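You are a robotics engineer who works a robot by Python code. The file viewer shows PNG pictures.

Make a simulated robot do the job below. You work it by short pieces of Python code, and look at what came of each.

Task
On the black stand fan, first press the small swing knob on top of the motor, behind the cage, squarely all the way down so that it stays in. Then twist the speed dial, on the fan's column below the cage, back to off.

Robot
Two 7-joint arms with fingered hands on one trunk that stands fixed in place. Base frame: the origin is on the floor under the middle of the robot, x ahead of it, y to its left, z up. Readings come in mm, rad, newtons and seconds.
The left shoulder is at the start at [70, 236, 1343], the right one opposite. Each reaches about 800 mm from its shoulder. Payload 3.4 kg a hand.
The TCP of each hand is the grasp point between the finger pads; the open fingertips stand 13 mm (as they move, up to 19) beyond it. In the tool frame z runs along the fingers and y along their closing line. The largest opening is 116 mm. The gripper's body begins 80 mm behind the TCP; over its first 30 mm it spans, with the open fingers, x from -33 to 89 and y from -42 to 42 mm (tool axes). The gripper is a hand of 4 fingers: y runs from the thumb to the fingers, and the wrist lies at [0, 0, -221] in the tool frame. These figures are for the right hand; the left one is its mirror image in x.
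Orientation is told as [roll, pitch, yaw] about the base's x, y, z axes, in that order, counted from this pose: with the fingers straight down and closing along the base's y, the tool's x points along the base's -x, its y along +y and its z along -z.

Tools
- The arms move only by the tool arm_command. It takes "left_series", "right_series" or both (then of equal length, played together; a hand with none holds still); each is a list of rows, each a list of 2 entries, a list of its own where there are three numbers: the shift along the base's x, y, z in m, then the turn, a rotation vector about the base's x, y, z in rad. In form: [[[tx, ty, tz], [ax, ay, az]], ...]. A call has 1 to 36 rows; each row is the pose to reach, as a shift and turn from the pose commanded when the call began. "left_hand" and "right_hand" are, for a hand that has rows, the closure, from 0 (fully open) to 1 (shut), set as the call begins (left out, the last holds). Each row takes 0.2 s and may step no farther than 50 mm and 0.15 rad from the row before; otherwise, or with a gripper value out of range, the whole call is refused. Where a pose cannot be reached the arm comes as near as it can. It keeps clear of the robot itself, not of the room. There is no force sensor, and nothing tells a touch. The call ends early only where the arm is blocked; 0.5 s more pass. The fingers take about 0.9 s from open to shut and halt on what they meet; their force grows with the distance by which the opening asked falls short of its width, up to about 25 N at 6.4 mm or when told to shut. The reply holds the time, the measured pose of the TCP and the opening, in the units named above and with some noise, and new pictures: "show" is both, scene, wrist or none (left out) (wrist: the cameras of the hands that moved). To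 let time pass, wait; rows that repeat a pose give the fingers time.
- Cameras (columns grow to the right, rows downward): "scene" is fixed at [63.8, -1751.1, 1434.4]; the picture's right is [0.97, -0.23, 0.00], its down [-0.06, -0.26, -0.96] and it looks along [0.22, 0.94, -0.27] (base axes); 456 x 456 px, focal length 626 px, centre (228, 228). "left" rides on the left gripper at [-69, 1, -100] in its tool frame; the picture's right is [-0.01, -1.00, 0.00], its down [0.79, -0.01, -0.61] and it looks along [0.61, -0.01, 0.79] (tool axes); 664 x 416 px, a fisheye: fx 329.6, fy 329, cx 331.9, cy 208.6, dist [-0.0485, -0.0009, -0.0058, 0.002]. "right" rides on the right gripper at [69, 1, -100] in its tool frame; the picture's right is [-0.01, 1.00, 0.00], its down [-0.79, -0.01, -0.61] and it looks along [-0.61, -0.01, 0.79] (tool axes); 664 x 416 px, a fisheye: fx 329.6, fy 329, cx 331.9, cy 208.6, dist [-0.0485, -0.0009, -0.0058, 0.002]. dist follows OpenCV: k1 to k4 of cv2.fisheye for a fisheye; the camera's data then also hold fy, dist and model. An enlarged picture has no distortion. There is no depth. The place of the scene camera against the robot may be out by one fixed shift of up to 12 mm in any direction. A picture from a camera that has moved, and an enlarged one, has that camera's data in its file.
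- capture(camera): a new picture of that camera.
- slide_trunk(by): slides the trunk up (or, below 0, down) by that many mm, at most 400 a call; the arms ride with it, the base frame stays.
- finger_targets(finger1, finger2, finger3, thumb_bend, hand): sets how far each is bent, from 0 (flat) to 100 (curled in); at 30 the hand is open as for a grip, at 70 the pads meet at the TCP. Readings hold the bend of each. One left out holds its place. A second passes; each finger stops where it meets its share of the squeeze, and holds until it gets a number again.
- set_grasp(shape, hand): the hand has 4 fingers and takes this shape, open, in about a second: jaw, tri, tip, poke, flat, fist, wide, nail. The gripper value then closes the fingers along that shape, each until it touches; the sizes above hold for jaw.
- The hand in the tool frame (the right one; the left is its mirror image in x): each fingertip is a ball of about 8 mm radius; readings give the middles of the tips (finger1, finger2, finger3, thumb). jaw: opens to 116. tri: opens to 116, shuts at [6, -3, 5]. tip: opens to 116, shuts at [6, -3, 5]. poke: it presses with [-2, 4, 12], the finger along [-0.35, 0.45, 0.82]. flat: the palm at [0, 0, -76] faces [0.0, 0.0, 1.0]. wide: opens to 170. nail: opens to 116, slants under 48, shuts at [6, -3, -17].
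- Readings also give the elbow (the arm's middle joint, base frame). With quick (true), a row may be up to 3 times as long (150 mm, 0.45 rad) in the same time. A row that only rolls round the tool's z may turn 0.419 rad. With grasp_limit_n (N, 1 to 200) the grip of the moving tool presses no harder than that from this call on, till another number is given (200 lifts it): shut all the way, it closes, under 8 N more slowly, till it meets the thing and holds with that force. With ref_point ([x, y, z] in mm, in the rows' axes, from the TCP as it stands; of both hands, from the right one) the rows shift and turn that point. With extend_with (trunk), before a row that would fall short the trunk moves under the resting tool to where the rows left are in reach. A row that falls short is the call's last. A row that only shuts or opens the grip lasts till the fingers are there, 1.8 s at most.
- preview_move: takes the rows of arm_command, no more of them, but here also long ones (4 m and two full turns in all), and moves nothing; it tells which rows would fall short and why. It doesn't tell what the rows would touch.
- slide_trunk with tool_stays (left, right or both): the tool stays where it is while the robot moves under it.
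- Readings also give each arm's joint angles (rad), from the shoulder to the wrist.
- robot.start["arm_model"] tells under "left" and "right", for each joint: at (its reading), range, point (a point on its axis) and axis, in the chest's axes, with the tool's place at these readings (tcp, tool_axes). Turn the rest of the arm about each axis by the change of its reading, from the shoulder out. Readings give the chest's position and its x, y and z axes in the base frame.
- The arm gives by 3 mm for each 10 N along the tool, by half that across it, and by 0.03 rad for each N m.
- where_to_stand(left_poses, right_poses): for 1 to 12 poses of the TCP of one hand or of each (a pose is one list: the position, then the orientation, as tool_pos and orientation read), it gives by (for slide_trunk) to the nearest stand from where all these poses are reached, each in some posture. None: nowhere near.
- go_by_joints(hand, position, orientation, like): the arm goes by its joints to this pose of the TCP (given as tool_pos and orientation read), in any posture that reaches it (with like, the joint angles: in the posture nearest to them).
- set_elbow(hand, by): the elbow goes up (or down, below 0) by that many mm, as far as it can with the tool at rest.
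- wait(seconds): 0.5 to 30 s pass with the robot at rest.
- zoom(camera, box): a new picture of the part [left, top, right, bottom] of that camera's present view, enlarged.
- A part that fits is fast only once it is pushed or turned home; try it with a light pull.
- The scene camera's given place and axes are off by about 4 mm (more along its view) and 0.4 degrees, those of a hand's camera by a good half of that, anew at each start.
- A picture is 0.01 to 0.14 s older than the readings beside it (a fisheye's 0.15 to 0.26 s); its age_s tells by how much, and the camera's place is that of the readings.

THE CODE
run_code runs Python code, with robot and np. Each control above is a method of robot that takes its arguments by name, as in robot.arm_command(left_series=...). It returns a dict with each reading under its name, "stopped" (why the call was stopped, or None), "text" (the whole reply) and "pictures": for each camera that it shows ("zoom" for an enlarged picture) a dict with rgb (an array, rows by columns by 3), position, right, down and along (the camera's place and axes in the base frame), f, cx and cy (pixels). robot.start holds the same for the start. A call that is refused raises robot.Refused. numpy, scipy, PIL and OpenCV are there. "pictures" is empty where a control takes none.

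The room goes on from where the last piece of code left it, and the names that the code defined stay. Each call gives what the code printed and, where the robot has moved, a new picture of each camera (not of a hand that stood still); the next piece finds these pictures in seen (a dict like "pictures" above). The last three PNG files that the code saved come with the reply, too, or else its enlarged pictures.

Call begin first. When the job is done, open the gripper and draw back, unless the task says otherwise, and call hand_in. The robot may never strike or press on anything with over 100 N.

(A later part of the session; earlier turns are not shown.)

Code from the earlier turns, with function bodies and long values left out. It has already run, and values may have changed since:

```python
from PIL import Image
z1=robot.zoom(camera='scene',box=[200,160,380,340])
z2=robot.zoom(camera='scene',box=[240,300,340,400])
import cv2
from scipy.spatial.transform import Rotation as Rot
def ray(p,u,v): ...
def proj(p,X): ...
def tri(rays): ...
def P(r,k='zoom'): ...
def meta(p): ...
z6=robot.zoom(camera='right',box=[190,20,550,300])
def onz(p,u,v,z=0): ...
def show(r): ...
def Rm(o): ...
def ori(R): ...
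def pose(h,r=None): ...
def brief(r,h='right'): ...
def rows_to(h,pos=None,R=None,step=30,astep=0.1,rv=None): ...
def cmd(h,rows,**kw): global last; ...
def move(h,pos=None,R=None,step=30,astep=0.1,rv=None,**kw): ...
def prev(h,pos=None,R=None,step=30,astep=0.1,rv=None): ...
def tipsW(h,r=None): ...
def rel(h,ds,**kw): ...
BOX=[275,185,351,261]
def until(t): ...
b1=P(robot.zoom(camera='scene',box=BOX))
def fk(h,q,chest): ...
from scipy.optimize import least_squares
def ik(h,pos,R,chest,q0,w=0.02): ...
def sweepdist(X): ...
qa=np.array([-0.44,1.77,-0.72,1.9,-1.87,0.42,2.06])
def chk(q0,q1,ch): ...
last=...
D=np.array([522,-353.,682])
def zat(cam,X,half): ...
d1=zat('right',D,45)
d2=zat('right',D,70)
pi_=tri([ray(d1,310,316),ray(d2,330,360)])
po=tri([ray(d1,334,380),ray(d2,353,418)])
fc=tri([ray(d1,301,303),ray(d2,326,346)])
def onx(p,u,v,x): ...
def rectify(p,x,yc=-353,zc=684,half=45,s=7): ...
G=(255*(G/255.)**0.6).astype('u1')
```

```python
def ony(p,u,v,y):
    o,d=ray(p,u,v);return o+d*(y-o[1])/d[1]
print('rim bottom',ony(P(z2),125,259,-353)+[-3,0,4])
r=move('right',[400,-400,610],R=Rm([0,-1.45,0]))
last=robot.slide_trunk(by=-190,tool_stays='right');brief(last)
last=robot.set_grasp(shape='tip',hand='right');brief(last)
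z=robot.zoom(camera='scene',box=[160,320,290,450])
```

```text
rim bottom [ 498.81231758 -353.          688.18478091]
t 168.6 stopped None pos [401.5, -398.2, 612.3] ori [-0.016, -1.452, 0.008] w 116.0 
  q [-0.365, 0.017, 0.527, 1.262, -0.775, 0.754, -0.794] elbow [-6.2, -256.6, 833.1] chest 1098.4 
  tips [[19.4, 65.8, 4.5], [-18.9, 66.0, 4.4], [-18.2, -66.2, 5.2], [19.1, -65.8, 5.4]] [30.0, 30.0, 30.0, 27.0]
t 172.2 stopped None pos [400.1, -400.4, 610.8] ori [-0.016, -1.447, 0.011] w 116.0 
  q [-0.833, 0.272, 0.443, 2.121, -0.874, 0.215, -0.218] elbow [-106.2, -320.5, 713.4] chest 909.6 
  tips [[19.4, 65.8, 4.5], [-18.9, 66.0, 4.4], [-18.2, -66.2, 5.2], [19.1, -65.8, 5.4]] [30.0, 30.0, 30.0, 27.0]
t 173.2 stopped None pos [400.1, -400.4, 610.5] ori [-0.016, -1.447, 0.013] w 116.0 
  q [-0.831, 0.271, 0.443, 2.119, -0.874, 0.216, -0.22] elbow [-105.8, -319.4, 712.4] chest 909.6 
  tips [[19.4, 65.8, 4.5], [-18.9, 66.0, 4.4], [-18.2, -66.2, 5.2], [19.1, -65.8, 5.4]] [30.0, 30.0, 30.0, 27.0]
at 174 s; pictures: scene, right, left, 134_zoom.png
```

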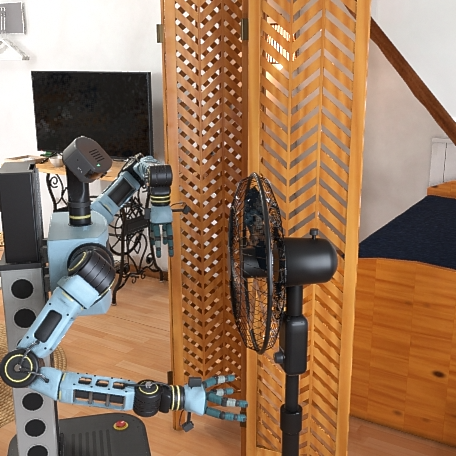

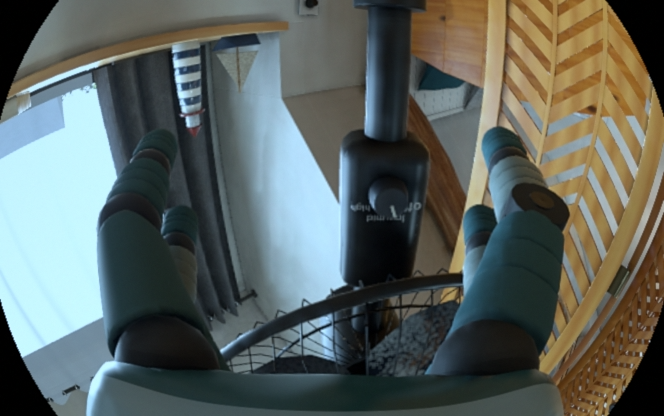

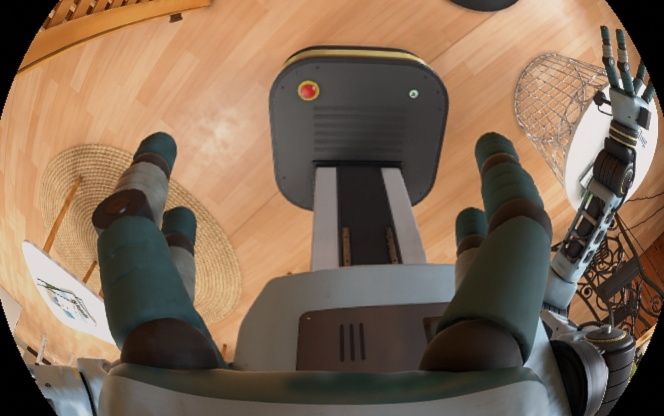

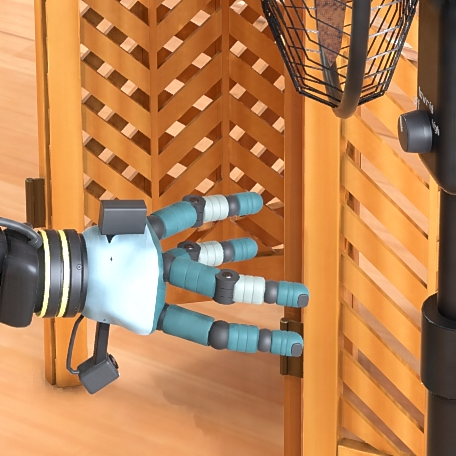

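```python
obs=[(P(z2),p,True) for p in [(203,50),(196,130),(180,190),(160,225),(140,243),(120,248),(100,241),(80,220),(55,180),(30,125)]]
obs+=[(P(z1),p,True) for p in [(135,41),(160,57),(180,90),(197,150),(209,220),(215,300),(214,360),(205,430)]]
obs+=[(P(z6),p,False) for p in [(65,355),(100,410),(180,447),(300,467),(400,463)]]
th=np.linspace(0,2*np.pi,3000)
def res(x):
    xc,yc,zc,R,tl,yw=x
    C=np.array([xc,yc,zc])+Rot.from_euler('yz',[tl,yw]).apply(np.c_[0*th,R*np.sin(th),R*np.cos(th)])
    out=[]
    for p,(u,v),sc in obs:
        o,d=ray(p,u,v);o=o+(np.array([-3,0,4]) if sc else 0)
        out.append(np.min(np.linalg.norm(np.cross(C-o,d),axis=1)))
    return np.array(out)
s=least_squares(res,[469,-353,939,218,0,0],diff_step=None,x_scale=[1,1,1,1,.01,.01]);print(s.x.round(3),s.fun.round(1))
for cl in (0.6,0.75,1.0):
    r=cmd('right',[[[0,0,0],[0,0,0]]],right_hand=cl)
    if cl==0.6:
        z=robot.zoom(camera='scene',box=[170,350,270,450]);robot.zoom(camera='right',box=[130,0,546,416])
```

```text
[ 4.65959e+02 -3.56529e+02  9.41166e+02  2.16066e+02  3.00000e-03
  7.00000e-03] [0.1 1.8 2.  0.8 0.2 0.4 0.1 0.6 0.2 1.4 0.2 0.5 2.  0.4 0.4 0.9 1.4 2.
 0.5 0.9 1.  0.5 0.2]
t 177.3 stopped None pos [400.1, -400.4, 610.3] ori [-0.016, -1.447, 0.013] w 44.0 
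  q [-0.831, 0.271, 0.443, 2.119, -0.874, 0.218, -0.222] elbow [-105.8, -319.4, 712.4] chest 909.6 
  tips [[19.3, 29.8, 3.7], [-19.6, 29.0, 3.7], [-18.8, -28.3, 3.8], [18.8, -28.6, 4.0]] [55.0, 56.0, 56.0, 55.0]
t 179.3 stopped None pos [400.1, -400.4, 610.3] ori [-0.016, -1.447, 0.013] w 27.9 
  q [-0.831, 0.271, 0.443, 2.119, -0.874, 0.218, -0.222] elbow [-105.8, -319.4, 712.4] chest 909.6 
  tips [[19.2, 22.0, 4.0], [-18.2, 21.7, 4.6], [-18.7, -22.0, 5.1], [19.1, -22.2, 4.3]] [60.0, 61.0, 60.0, 61.0]
t 181.3 stopped None pos [400.1, -400.4, 610.3] ori [-0.018, -1.447, 0.013] w 0.0 
  q [-0.831, 0.271, 0.443, 2.119, -0.874, 0.218, -0.222] elbow [-105.8, -319.4, 712.4] chest 909.6 
  tips [[19.5, 6.6, 4.5], [-19.7, 6.7, 4.3], [-19.3, -3.9, 3.9], [18.8, -3.2, 4.3]] [70.0, 71.0, 72.0, 70.0]
at 182 s; pictures: scene, right, 137_zoom.png, 138_zoom.png
```

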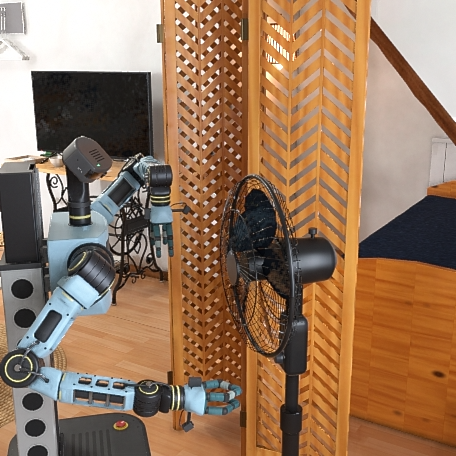

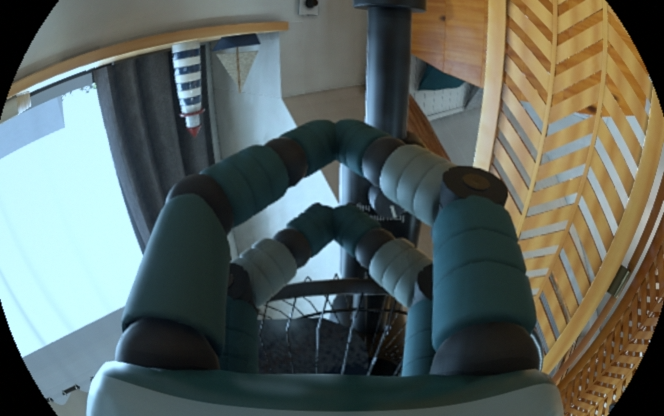

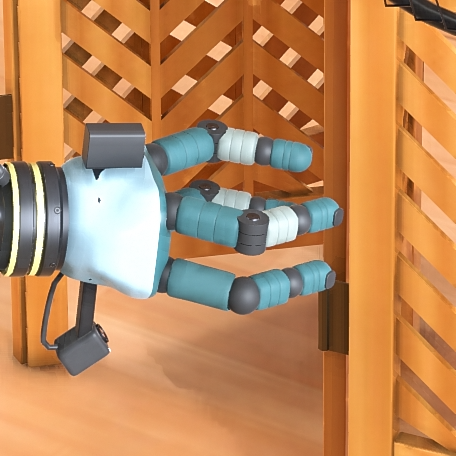

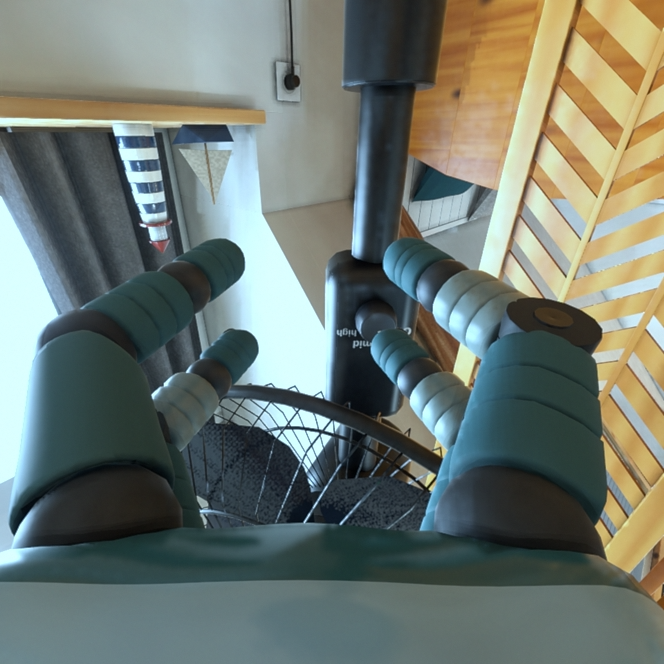

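```python
r=cmd('right',[[[0,0,0],[0,0,0]]],right_hand=0)
last=robot.finger_targets(finger1=30,thumb_bend=30,finger2=53,finger3=53,hand='right');brief(last)
Dg=np.array([524.5,-354.5,682.3]);g=np.array([-19,0,4.3])
def Rd(roll,tilt=18): return Rot.from_euler('x',roll,degrees=True).as_matrix()@Rm([0,-np.radians(90+tilt),0])
Rs=Rd(20)
pre=Dg-Rs@(g+[0,0,60])
p0,Rc=pose('right')
def row(pos,R): return [((pos-p0)/1000).tolist(),Rot.from_matrix(R@Rc.T).as_rotvec().tolist()]
rows=[row(pre,Rs),row(Dg-Rs@g,Rs)]+[row(Dg-Rd(a)@g,Rd(a)) for a in (10,0,-10,-20,-28)]
print(pre,robot.preview_move(right_series=rows)['text'])
```

```text
t 184.9 stopped None pos [400.1, -400.4, 610.3] ori [-0.018, -1.447, 0.013] w 115.1 
  q [-0.831, 0.271, 0.443, 2.119, -0.874, 0.218, -0.222] elbow [-105.8, -319.4, 712.4] chest 909.6 
  tips [[19.2, 65.8, 3.3], [-19.3, 65.4, 4.8], [-18.7, -66.1, 4.8], [19.0, -66.1, 3.8]] [30.0, 30.0, 30.0, 31.0]
t 186.5 stopped None pos [400.1, -400.4, 610.3] ori [-0.018, -1.447, 0.013] w 117.0 
  q [-0.831, 0.271, 0.443, 2.119, -0.874, 0.218, -0.222] elbow [-105.8, -319.4, 712.4] chest 909.6 
  tips [[18.6, 65.4, 5.2], [-19.3, 41.2, 6.8], [-18.0, -40.1, 7.3], [19.0, -66.1, 3.8]] [30.0, 47.0, 48.0, 31.0]
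[ 469.2183889  -341.52380141  646.64818737] every row is in reach
right fingertips at the last pose, as now bent (base frame): [[538.0, -313.0, 620.0], [527.0, -320.0, 665.0], [527.0, -388.0, 701.0], [537.0, -429.0, 682.0]]
at 187 s; pictures: scene, right
```

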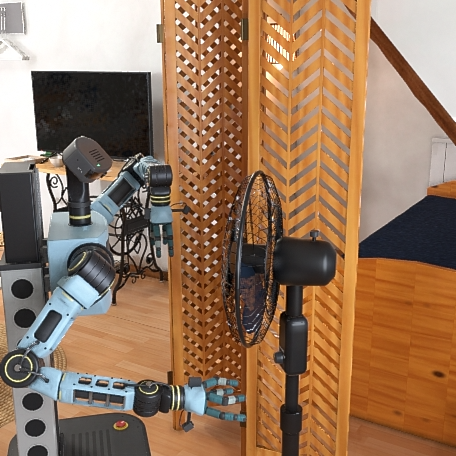

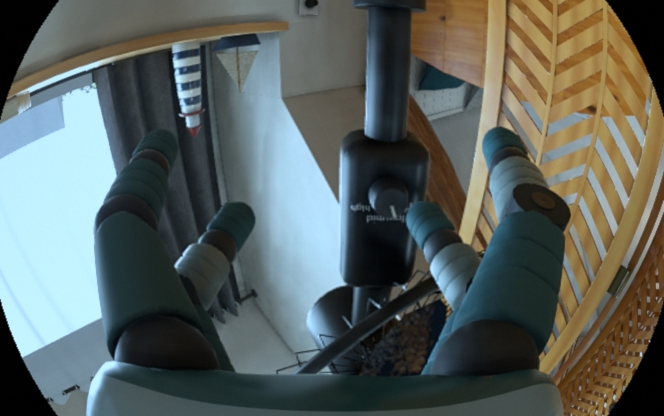

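```python
r=move('right',pre,R=Rs,step=20,astep=0.08)
print(tipsW('right').round(1))
d4=zat('right',[518,-354.5,682.3],80)
z=robot.zoom(camera='scene',box=[200,315,320,435])
```

```text
t 191.2 stopped None pos [470.7, -339.7, 646.4] ori [2.283, -1.104, -2.338] w 117.0 
  q [-0.422, -0.147, 0.349, 1.89, -0.541, 0.503, -0.625] elbow [-15.7, -206.5, 649.3] chest 909.2 
  tips [[18.6, 65.4, 5.2], [-19.3, 32.6, 5.3], [-18.8, -33.2, 5.8], [19.0, -66.1, 3.8]] [30.0, 53.0, 53.0, 31.0]
[[ 481.4 -272.7  653.6]
 [ 469.7 -315.9  676.3]
 [ 470.4 -377.6  653.6]
 [ 480.3 -396.1  608. ]]
at 192 s; pictures: scene, right, 148_zoom.png, 149_zoom.png
```

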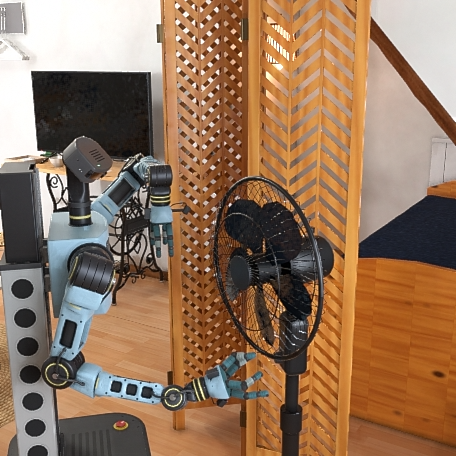

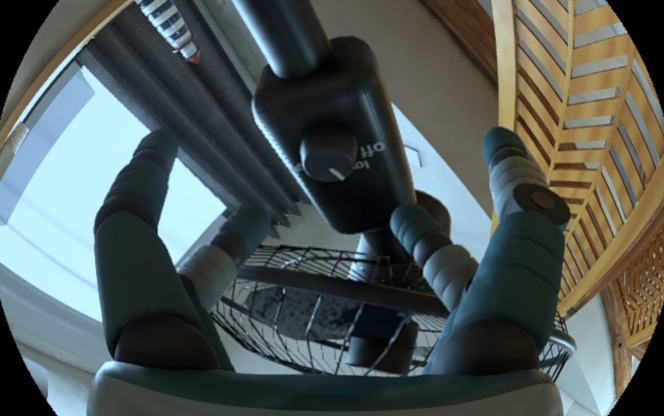

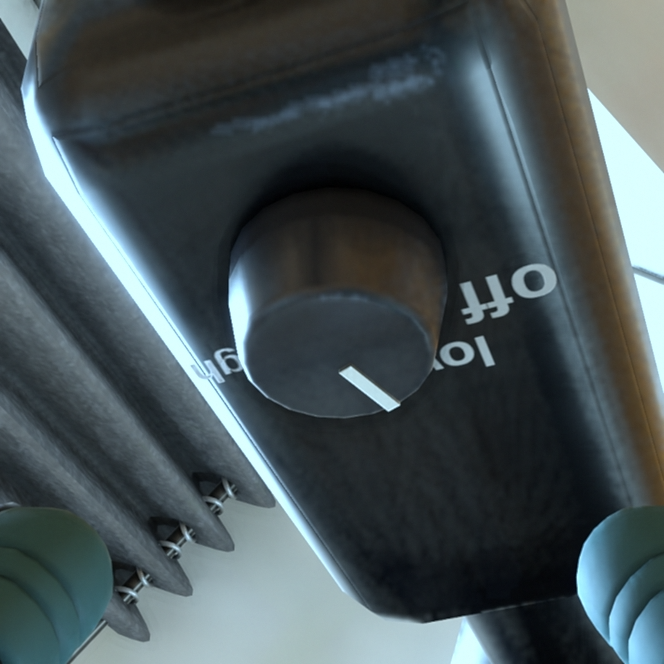

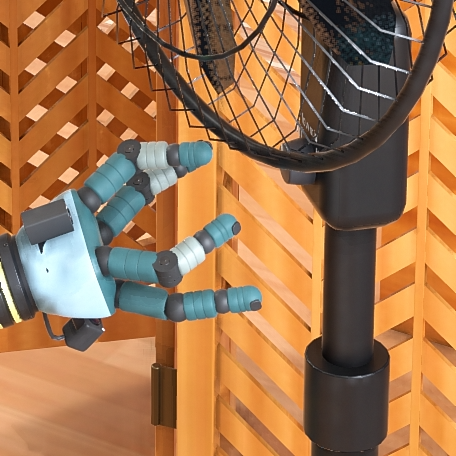

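```python
A=tri([ray(d1,310,316),ray(d2,330,360),ray(d4,344,370)]);B=tri([ray(d1,334,380),ray(d2,353,418),ray(d4,394,407)])
print(A,B)
print('o',tri([ray(d1,436,349),ray(d2,483,364),ray(d4,534,281)]))
print('l',tri([ray(d1,379,441),ray(d2,418,446),ray(d4,490,365)]))
t=tipsW('right')
p=robot.capture(camera='right')['pictures']['right']
im=cv2.resize(p['rgb'],None,fx=2,fy=2,interpolation=cv2.INTER_CUBIC).copy()
for x in t:
    u=proj(p,x)*2+0.5;rad=2*np.linalg.norm(proj(p,x+8*np.cross(p['down'],(x-p['position'])/np.linalg.norm(x-p['position'])))-proj(p,x))
    cv2.circle(im,(int(u[0]),int(u[1])),int(rad),(255,0,0),1)
Image.fromarray(im).save('a.png')
G=np.hstack([rectify(d,A[0][0],half=30,s=8) for d in (d1,d2,d4)]);G=(255*(G/255.)**0.6).astype('u1');Image.fromarray(G).save('b.png')
last=robot.finger_targets(finger2=56,finger3=56,hand='right');brief(last)
```

```text
(array([ 515.52592991, -353.80778215,  683.62400641]), [0.6, 0.3, 0.3]) (array([ 515.89632195, -350.03561089,  694.30114462]), [0.5, 0.2, 0.4])
o (array([ 534.28797979, -327.4548837 ,  694.64366637]), [0.5, 0.3, 0.5])
l (array([ 533.89182067, -338.45692088,  710.3740674 ]), [0.6, 0.3, 0.4])
t 196.9 stopped None pos [470.6, -340.2, 645.9] ori [2.285, -1.104, -2.338] w 117.0 
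  q [-0.422, -0.145, 0.351, 1.888, -0.541, 0.504, -0.625] elbow [-15.7, -206.5, 649.3] chest 909.2 
  tips [[18.6, 65.4, 5.2], [-19.4, 29.1, 5.1], [-18.7, -28.7, 4.7], [19.0, -66.1, 3.8]] [30.0, 56.0, 56.0, 31.0]
at 197 s; pictures: scene, a.png, b.png
```

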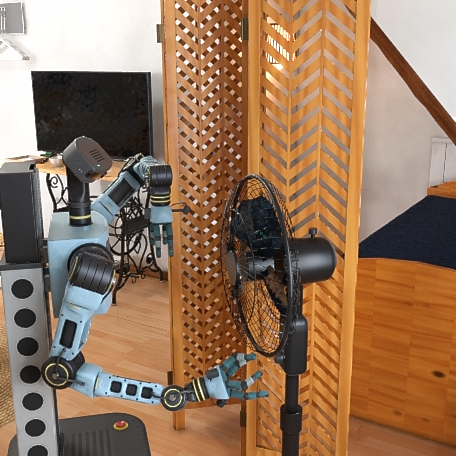

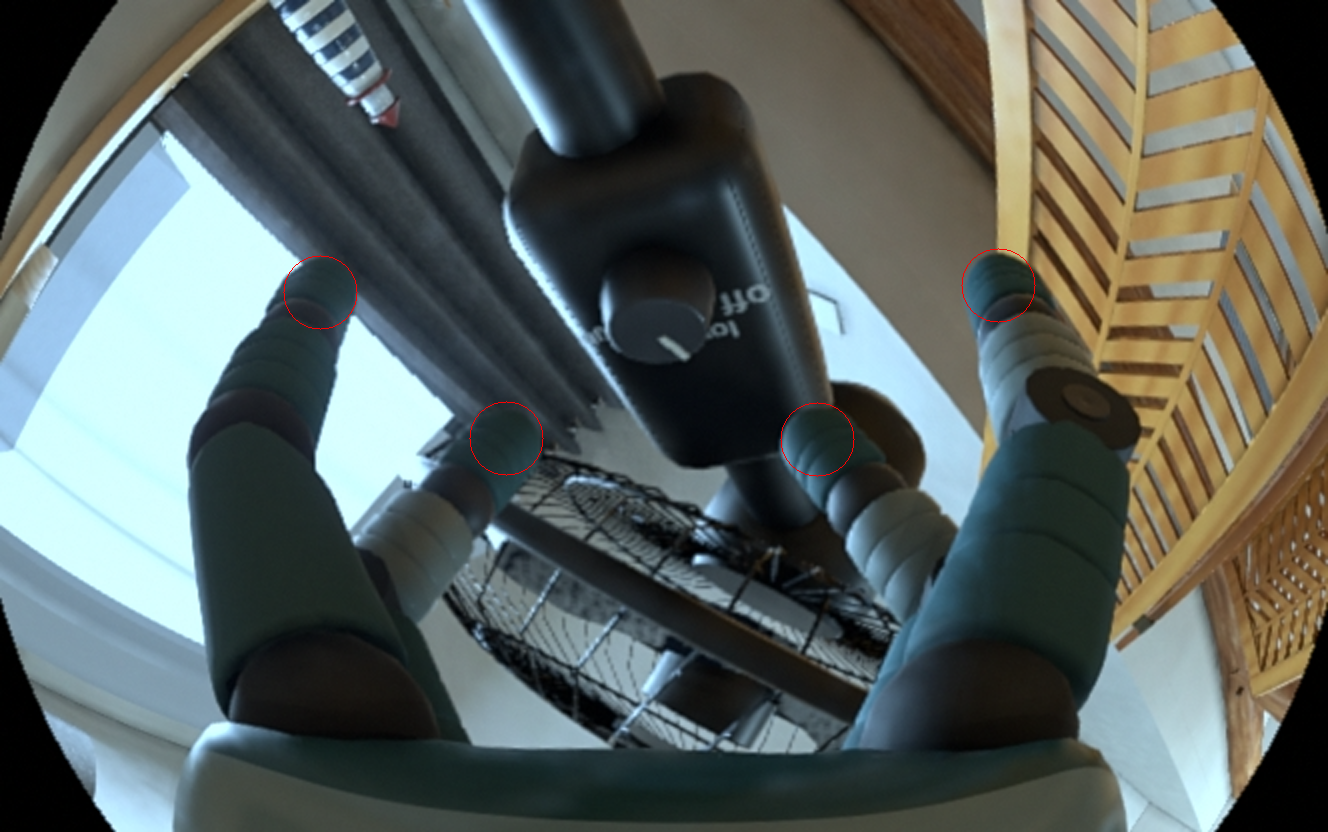

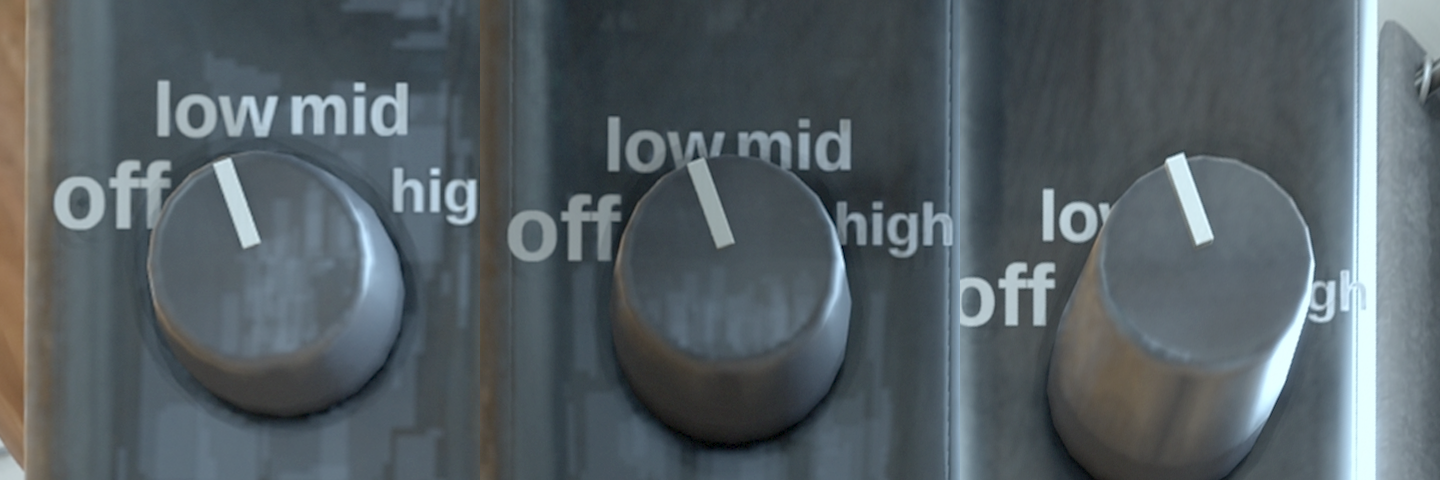

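```python
Dg=np.array([522.8,-354.5,682.1]);g=np.array([-19,0,4.5])
def mid(): 
    t=tipsW('right');return (t[1]+t[2])/2
r=move('right',Dg-Rs@(g+[0,0,15]),R=Rs,step=10)
print('mid',mid(),'want',Dg-Rs@[0,0,15])
e=Dg-mid()
r=rel('right',[e*s for s in (0.35,0.7,1.0)])
print('mid',mid(),'want',Dg)
d5=zat('right',[518,-354.5,682.3],110)
z=robot.zoom(camera='scene',box=[225,315,315,405])
```

```text
t 200.4 stopped None pos [508.7, -347.9, 660.0] ori [2.268, -1.109, -2.325] w 117.0 
  q [-0.309, -0.077, 0.328, 1.845, -0.555, 0.403, -0.595] elbow [10.9, -222.5, 639.2] chest 907.5 
  tips [[18.6, 65.4, 5.2], [-19.4, 29.1, 5.1], [-18.7, -28.7, 4.7], [19.0, -66.1, 3.8]] [30.0, 56.0, 56.0, 31.0]
mid [ 507.55508262 -354.41745825  678.52469709] want [ 508.53415226 -352.91464945  677.74428516]
t 201.8 stopped None pos [525.3, -348.2, 665.2] ori [2.269, -1.11, -2.325] w 117.0 
  q [-0.26, -0.063, 0.318, 1.817, -0.56, 0.377, -0.595] elbow [23.0, -225.3, 636.4] chest 907.5 
  tips [[18.6, 65.4, 5.2], [-19.4, 29.1, 5.1], [-18.7, -28.7, 4.7], [19.0, -66.1, 3.8]] [30.0, 56.0, 56.0, 31.0]
mid [ 524.16758656 -354.69932732  683.73183435] want [ 522.8 -354.5  682.1]
at 202 s; pictures: scene, right, 157_zoom.png, 158_zoom.png
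```

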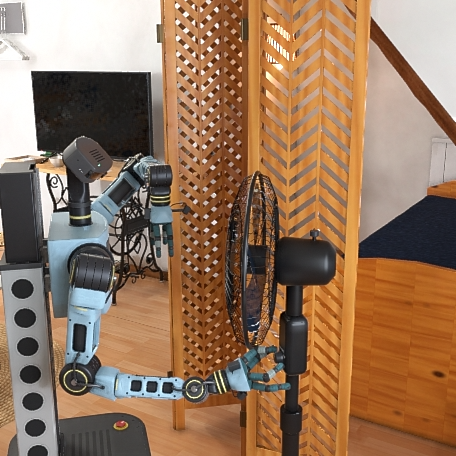

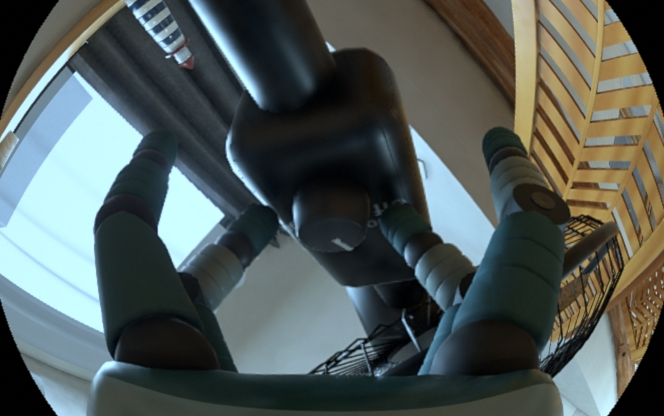

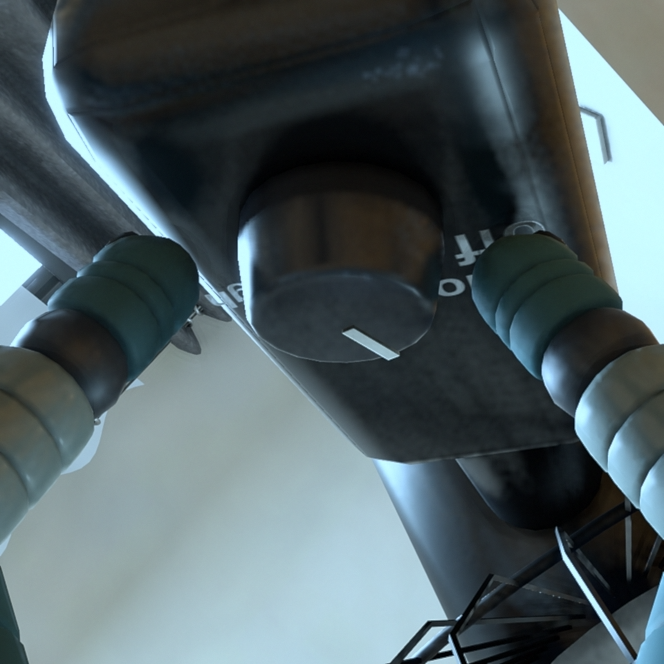

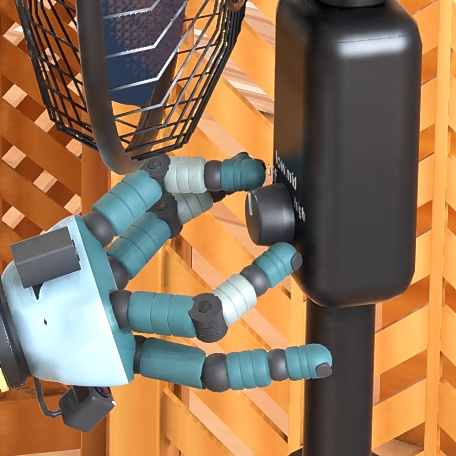

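```python
e=Dg-mid()
r=rel('right',[e*0.8,e*0.8]);print(mid())
last=robot.finger_targets(finger2=72,finger3=72,hand='right');brief(last)
last=robot.wait(seconds=0.8);brief(last);print(tipsW('right').round(1),mid())
d6=zat('right',[518,-354.5,682.3],110)
z=robot.zoom(camera='scene',box=[225,315,315,405])
```

```text
t 204.9 stopped None pos [523.7, -347.1, 662.5] ori [2.271, -1.108, -2.325] w 117.0 
  q [-0.262, -0.066, 0.318, 1.813, -0.56, 0.382, -0.597] elbow [28.7, -226.2, 634.6] chest 907.5 
  tips [[18.6, 65.4, 5.2], [-19.4, 29.1, 5.1], [-18.7, -28.7, 4.7], [19.0, -66.1, 3.8]] [30.0, 56.0, 56.0, 31.0]
[ 522.54183396 -353.61708003  681.02400657]
t 206.0 stopped None pos [523.3, -346.9, 662.3] ori [2.273, -1.108, -2.325] w 117.0 
  q [-0.264, -0.066, 0.319, 1.813, -0.56, 0.384, -0.599] elbow [28.7, -226.2, 634.6] chest 907.5 
  tips [[18.6, 65.4, 5.2], [-19.4, 20.8, 6.3], [-18.6, -20.0, 5.9], [19.0, -66.1, 3.8]] [30.0, 61.0, 62.0, 31.0]
t 206.9 stopped None pos [523.3, -347.0, 662.3] ori [2.272, -1.109, -2.33] w 117.0 
  q [-0.264, -0.066, 0.319, 1.813, -0.56, 0.384, -0.599] elbow [28.7, -226.2, 634.6] chest 907.5 
  tips [[18.6, 65.4, 5.2], [-19.4, 20.8, 6.3], [-18.6, -20.0, 5.9], [19.0, -66.1, 3.8]] [30.0, 61.0, 62.0, 31.0]
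[[ 534.1 -280.1  669.4]
 [ 523.4 -334.4  688.6]
 [ 523.2 -372.4  673.8]
 [ 532.6 -403.4  623.9]] [ 523.27991591 -353.41731064  681.19941059]
at 208 s; pictures: scene, 164_zoom.png, 165_zoom.png
```

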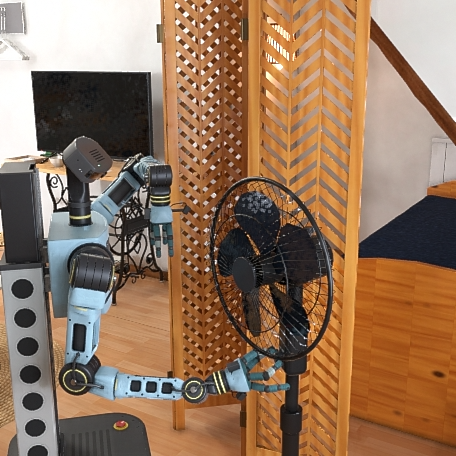

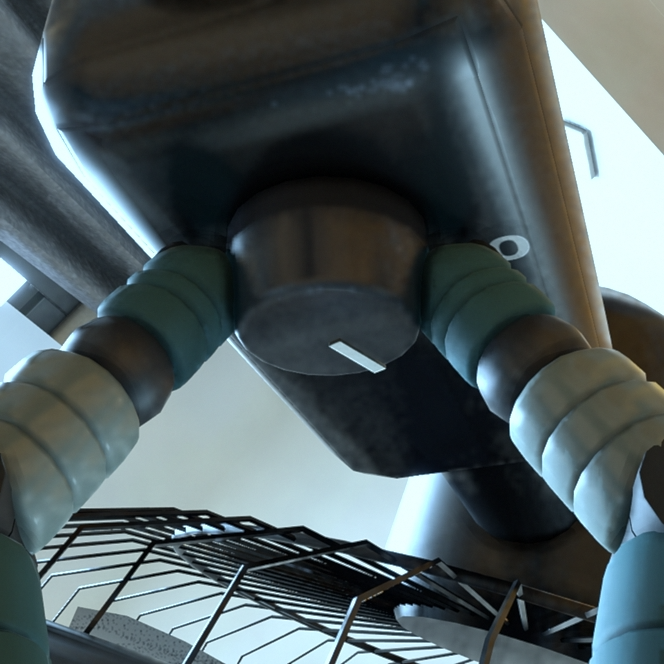

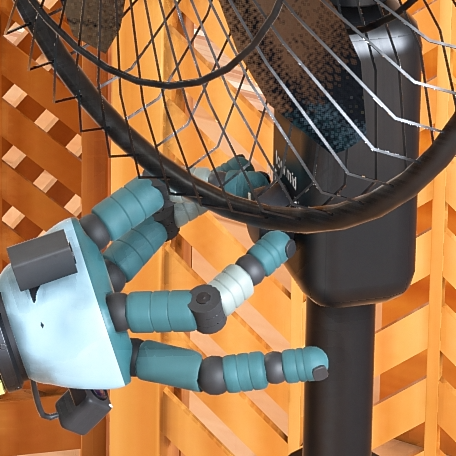

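```python
c=robot.wait(seconds=0.5)['clock']
tz=205.8
while tz<c+3.5: tz+=7.625
c=until(tz-1.5);print(c,tz)
p0,_=pose('right')
ref=(np.array([523,-354.0,681.7])-p0).tolist()
r=cmd('right',[[[0,0,0],[-np.radians(a),0,0]] for a in (5,10,15,20,25,30,35,40)],ref_point=ref)
print(mid())
d7=zat('right',[518,-354.5,682.3],110)
z=robot.zoom(camera='scene',box=[225,315,315,405])
G=np.hstack([rectify(d,515.7,half=30,s=8) for d in (d6,d7)]);G=(255*(G/255.)**0.6).astype('u1');Image.fromarray(G).save('b.png')
Image.fromarray(d7['rgb']).save('a.png');Image.fromarray(P(z)['rgb']).save('c.png')
```

```text
218.9 221.05
t 221.1 stopped None pos [523.9, -361.5, 662.9] ori [-2.286, -1.112, 2.341] w 117.0 
  q [-0.239, 0.089, 0.389, 1.728, -0.771, 0.576, -0.922] elbow [30.8, -270.6, 638.1] chest 907.6 
  tips [[18.6, 65.4, 5.2], [-19.4, 20.8, 6.3], [-19.3, -18.5, 6.8], [19.0, -66.1, 3.8]] [30.0, 61.0, 62.0, 31.0]
[ 524.16331151 -353.58635227  681.76669941]
at 222 s; pictures: scene, right, b.png, a.png, c.png
```

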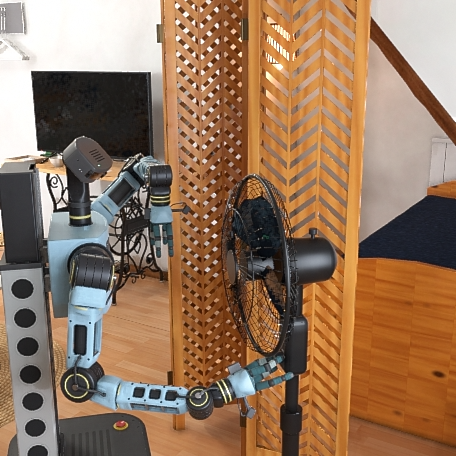

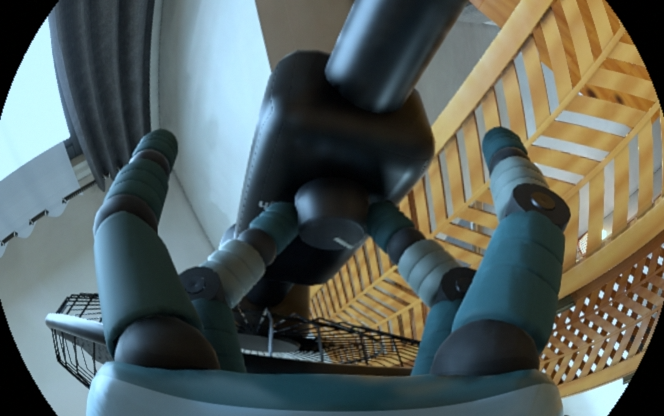

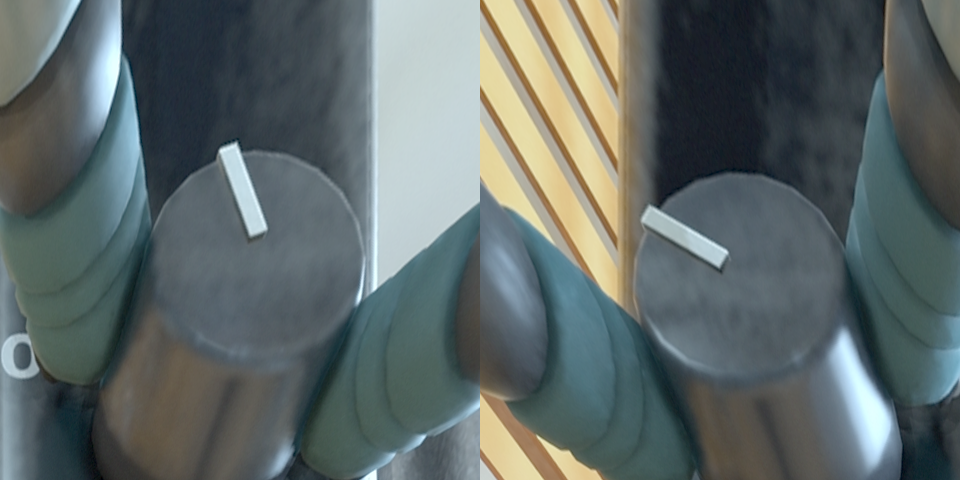

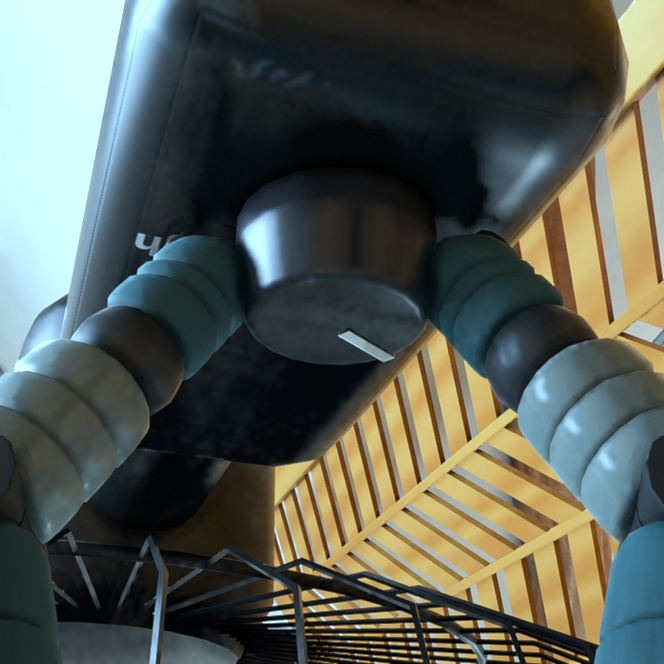

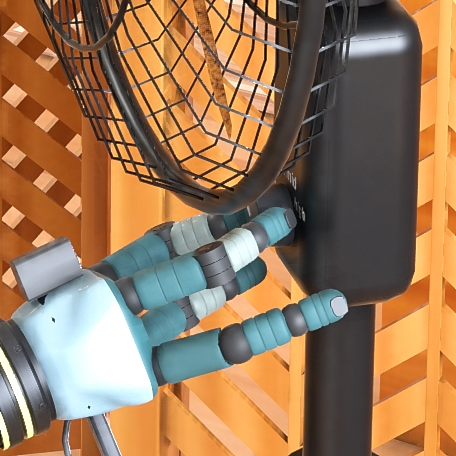

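```python
p0,_=pose('right')
ref=(np.array([523,-354.0,681.7])-p0).tolist()
r=cmd('right',[[[0,0,0],[-np.radians(a),0,0]] for a in (1.2,2.4)],ref_point=ref)
last=robot.finger_targets(finger2=55,finger3=55,hand='right');last=robot.wait(seconds=0.6);brief(last)
p0,Rc=pose('right')
r=rel('right',[-Rc[:,2]*s for s in (10,25,45,70)])
r=move('right',[420,-355,620],R=Rm([0,-1.4,0]),step=20,astep=0.08)
d8=zat('right',[518,-354.5,682.3],70)
G=np.hstack([rectify(d,515.7,half=40,s=8) for d in (d2,d8)]);G=(255*(G/255.)**0.6).astype('u1');Image.fromarray(G).save('b.png')
```

```text
t 224.2 stopped None pos [523.4, -361.9, 663.9] ori [-2.232, -1.086, 2.295] w 117.0 
  q [-0.239, 0.098, 0.393, 1.724, -0.784, 0.581, -0.937] elbow [31.7, -275.0, 637.1] chest 907.5 
  tips [[18.6, 65.4, 5.2], [-19.4, 20.8, 6.3], [-19.3, -18.5, 6.8], [19.0, -66.1, 3.8]] [30.0, 60.0, 62.0, 31.0]
t 226.1 stopped None pos [522.7, -362.2, 664.3] ori [-2.211, -1.08, 2.278] w 117.0 
  q [-0.241, 0.103, 0.391, 1.726, -0.787, 0.581, -0.939] elbow [30.3, -275.1, 637.2] chest 907.5 
  tips [[18.6, 65.4, 5.2], [-19.0, 29.8, 5.1], [-19.1, -30.0, 4.9], [19.0, -66.1, 3.8]] [30.0, 55.0, 55.0, 31.0]
t 227.7 stopped None pos [456.9, -371.1, 643.2] ori [-2.215, -1.078, 2.276] w 117.0 
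  q [-0.417, 0.028, 0.483, 1.799, -0.728, 0.719, -0.986] elbow [-16.0, -255.5, 648.4] chest 907.5 
  tips [[18.6, 65.4, 5.2], [-19.0, 29.8, 5.1], [-19.1, -30.0, 4.9], [19.0, -66.1, 3.8]] [30.0, 55.0, 55.0, 31.0]
t 230.1 stopped None pos [420.4, -354.4, 620.0] ori [-0.008, -1.4, 0.01] w 117.0 
  q [-0.853, 0.438, 0.283, 2.232, -0.658, -0.066, -0.403] elbow [-97.5, -359.7, 726.9] chest 907.5 
  tips [[18.6, 65.4, 5.2], [-19.0, 29.8, 5.1], [-19.1, -30.0, 4.9], [19.0, -66.1, 3.8]] [30.0, 55.0, 55.0, 31.0]
at 231 s; pictures: scene, right, b.png
```

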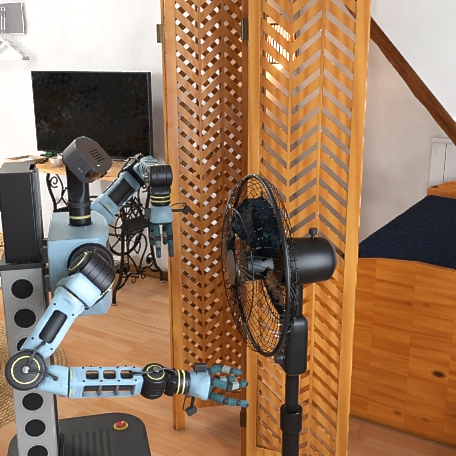

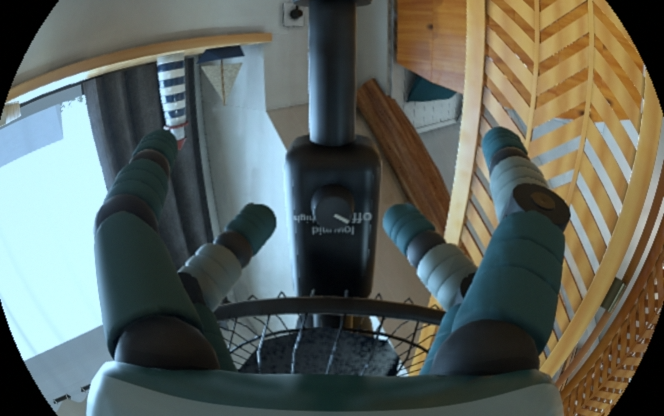

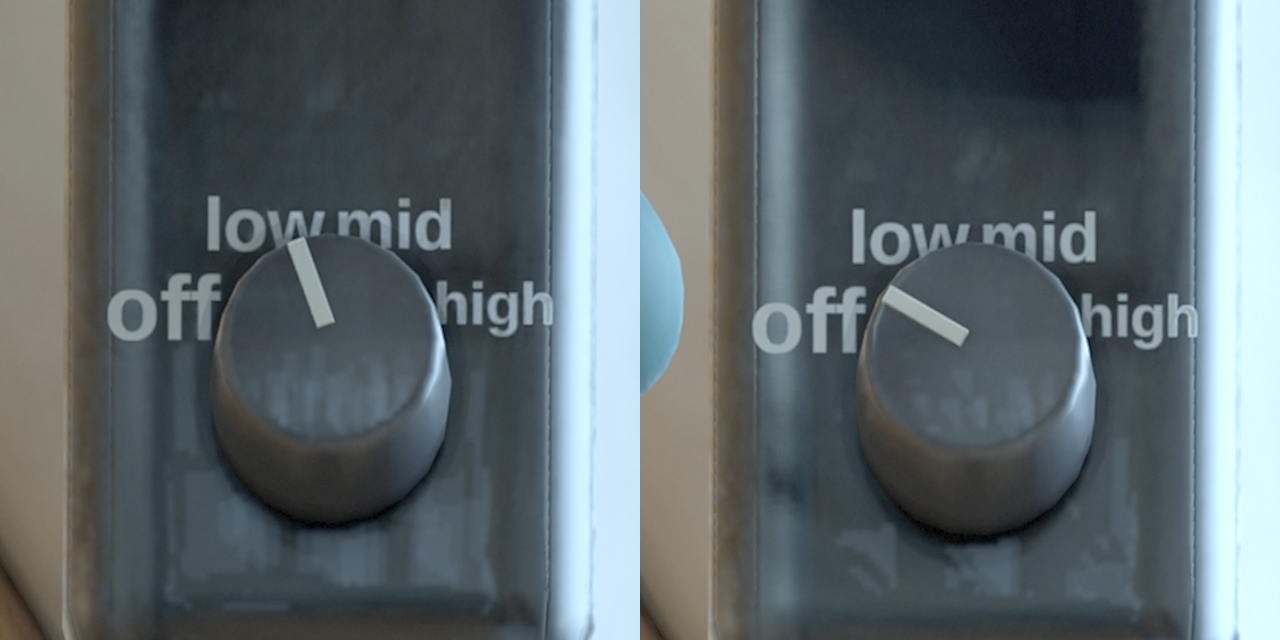

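```python
r=move('right',[340,-440,600],R=Rm([0,-1.2,0]),step=20,astep=0.08,right_hand=0)
robot.wait(seconds=5)
f1=P(robot.zoom(camera='scene',box=[200,160,380,340]))
robot.wait(seconds=2.3)
f2=P(robot.zoom(camera='scene',box=[200,160,380,340]))
f3=P(robot.zoom(camera='scene',box=BOX))
f4=zat('right',[518,-354.5,682.3],45)
G=np.vstack([np.hstack([P(z1)['rgb'],f1['rgb'],f2['rgb']]),np.hstack([b1['rgb'],f3['rgb'],cv2.resize(f4['rgb'][::-1,::-1].copy(),(456,456))])]);Image.fromarray(G).save('a.png')
```

```text
t 234.6 stopped None pos [339.6, -441.6, 601.1] ori [-0.004, -1.199, 0.0] w 115.3 
  q [-1.15, 0.414, 0.641, 2.217, -1.229, 0.208, 0.372] elbow [-144.6, -362.7, 787.8] chest 906.8 
  tips [[18.6, 65.4, 5.2], [-19.8, 65.2, 5.0], [-19.0, -64.8, 5.3], [19.3, -66.4, 5.0]] [30.0, 30.0, 30.0, 30.0]
at 243 s; pictures: scene, right, a.png
```

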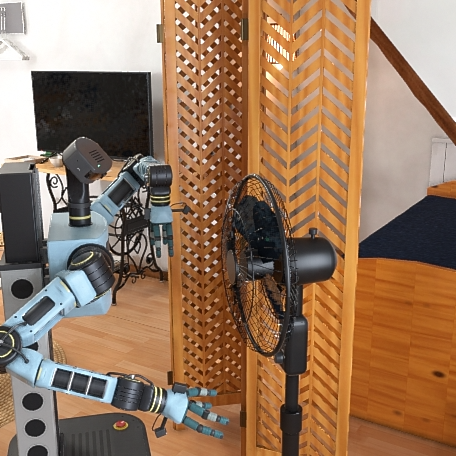

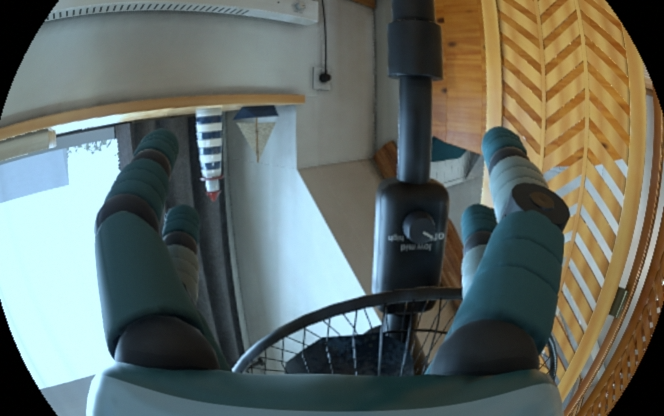

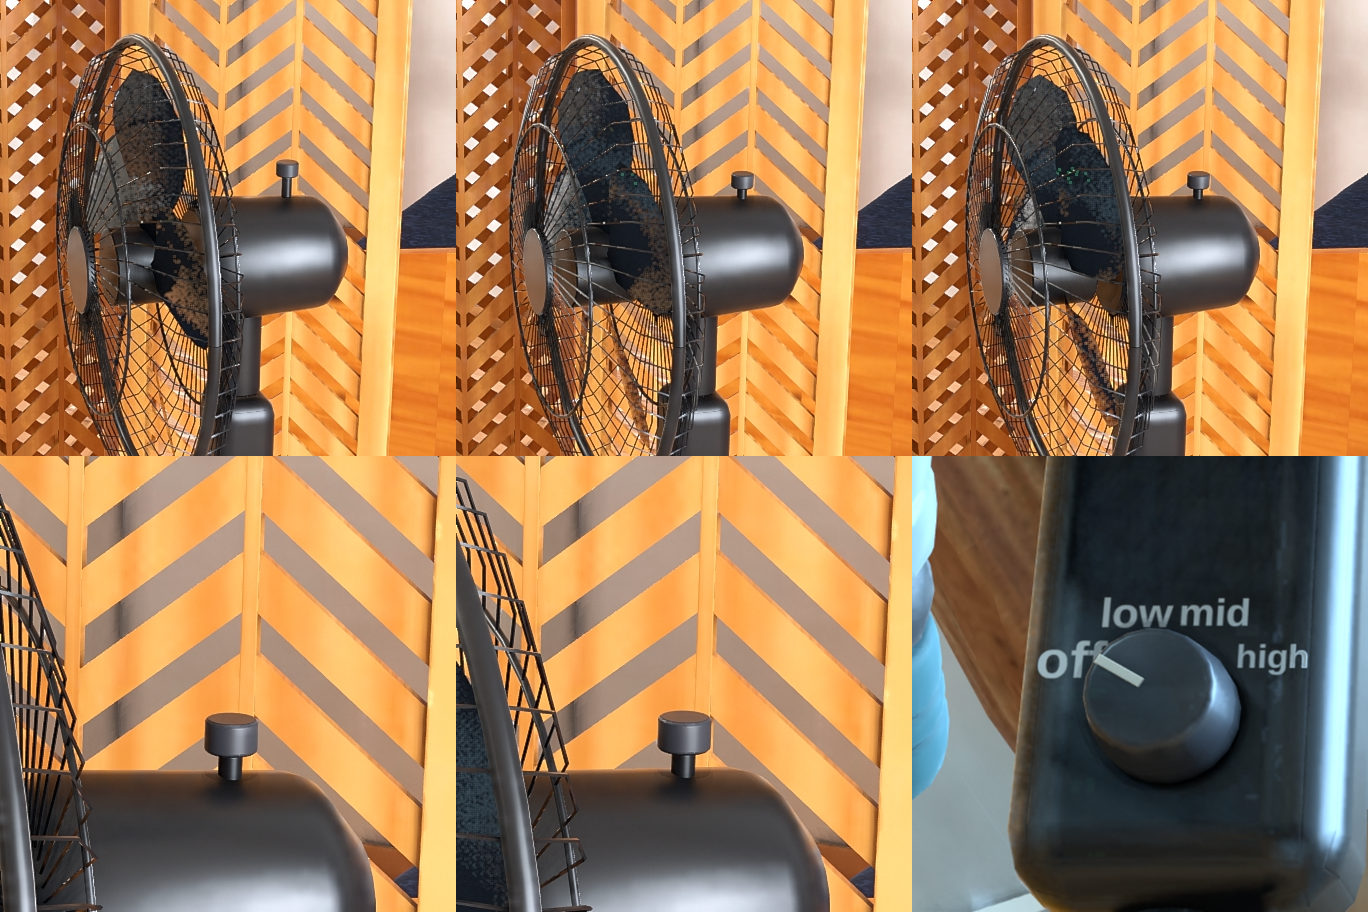

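```python
robot.wait(seconds=25)
ims=[]
for dt in (0.7,3.1,0.5):
    ims.append(P(robot.zoom(camera='scene',box=[200,160,380,340]))['rgb']);robot.wait(seconds=dt)
Image.fromarray(np.hstack(ims)).save('a.png')
print([float(np.abs(cv2.blur(ims[0],(5,5)).astype(int)-cv2.blur(i,(5,5)))[60:420,90:230].mean()) for i in ims[1:]])
```

```text
[0.25939814814814816, 0.26258597883597884]
at 274 s; pictures: scene, a.png
```

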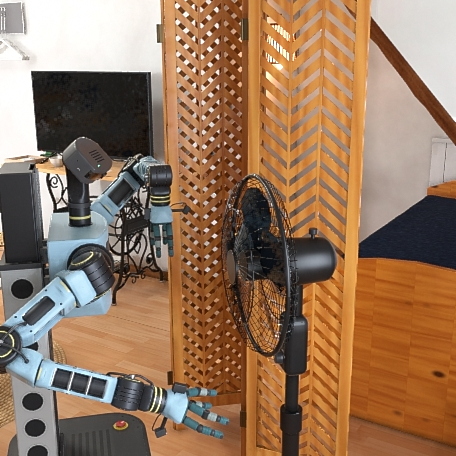

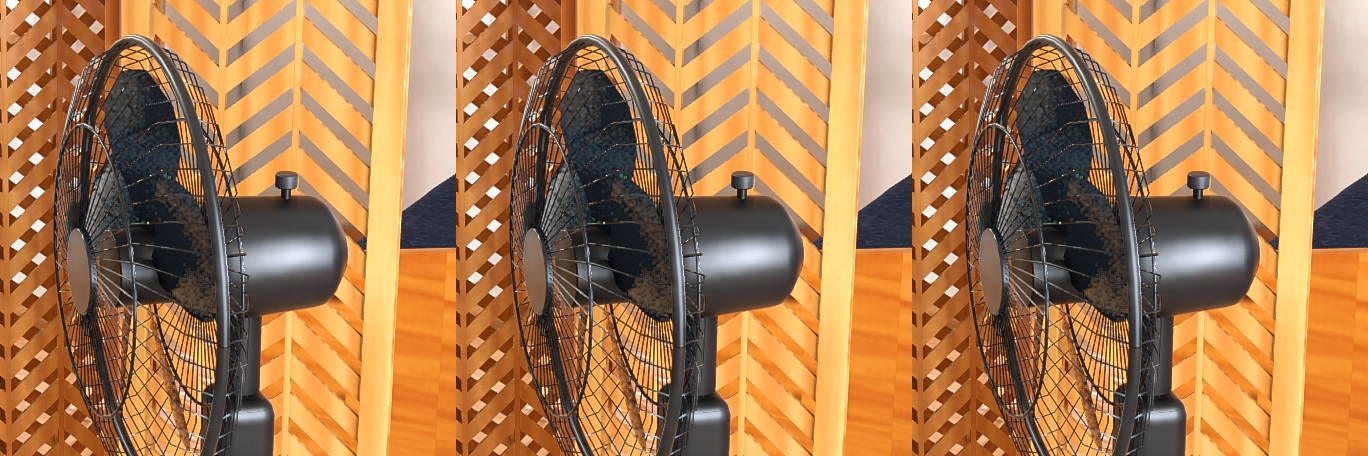

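Request:
hand_in()

```text
Handed in.
```

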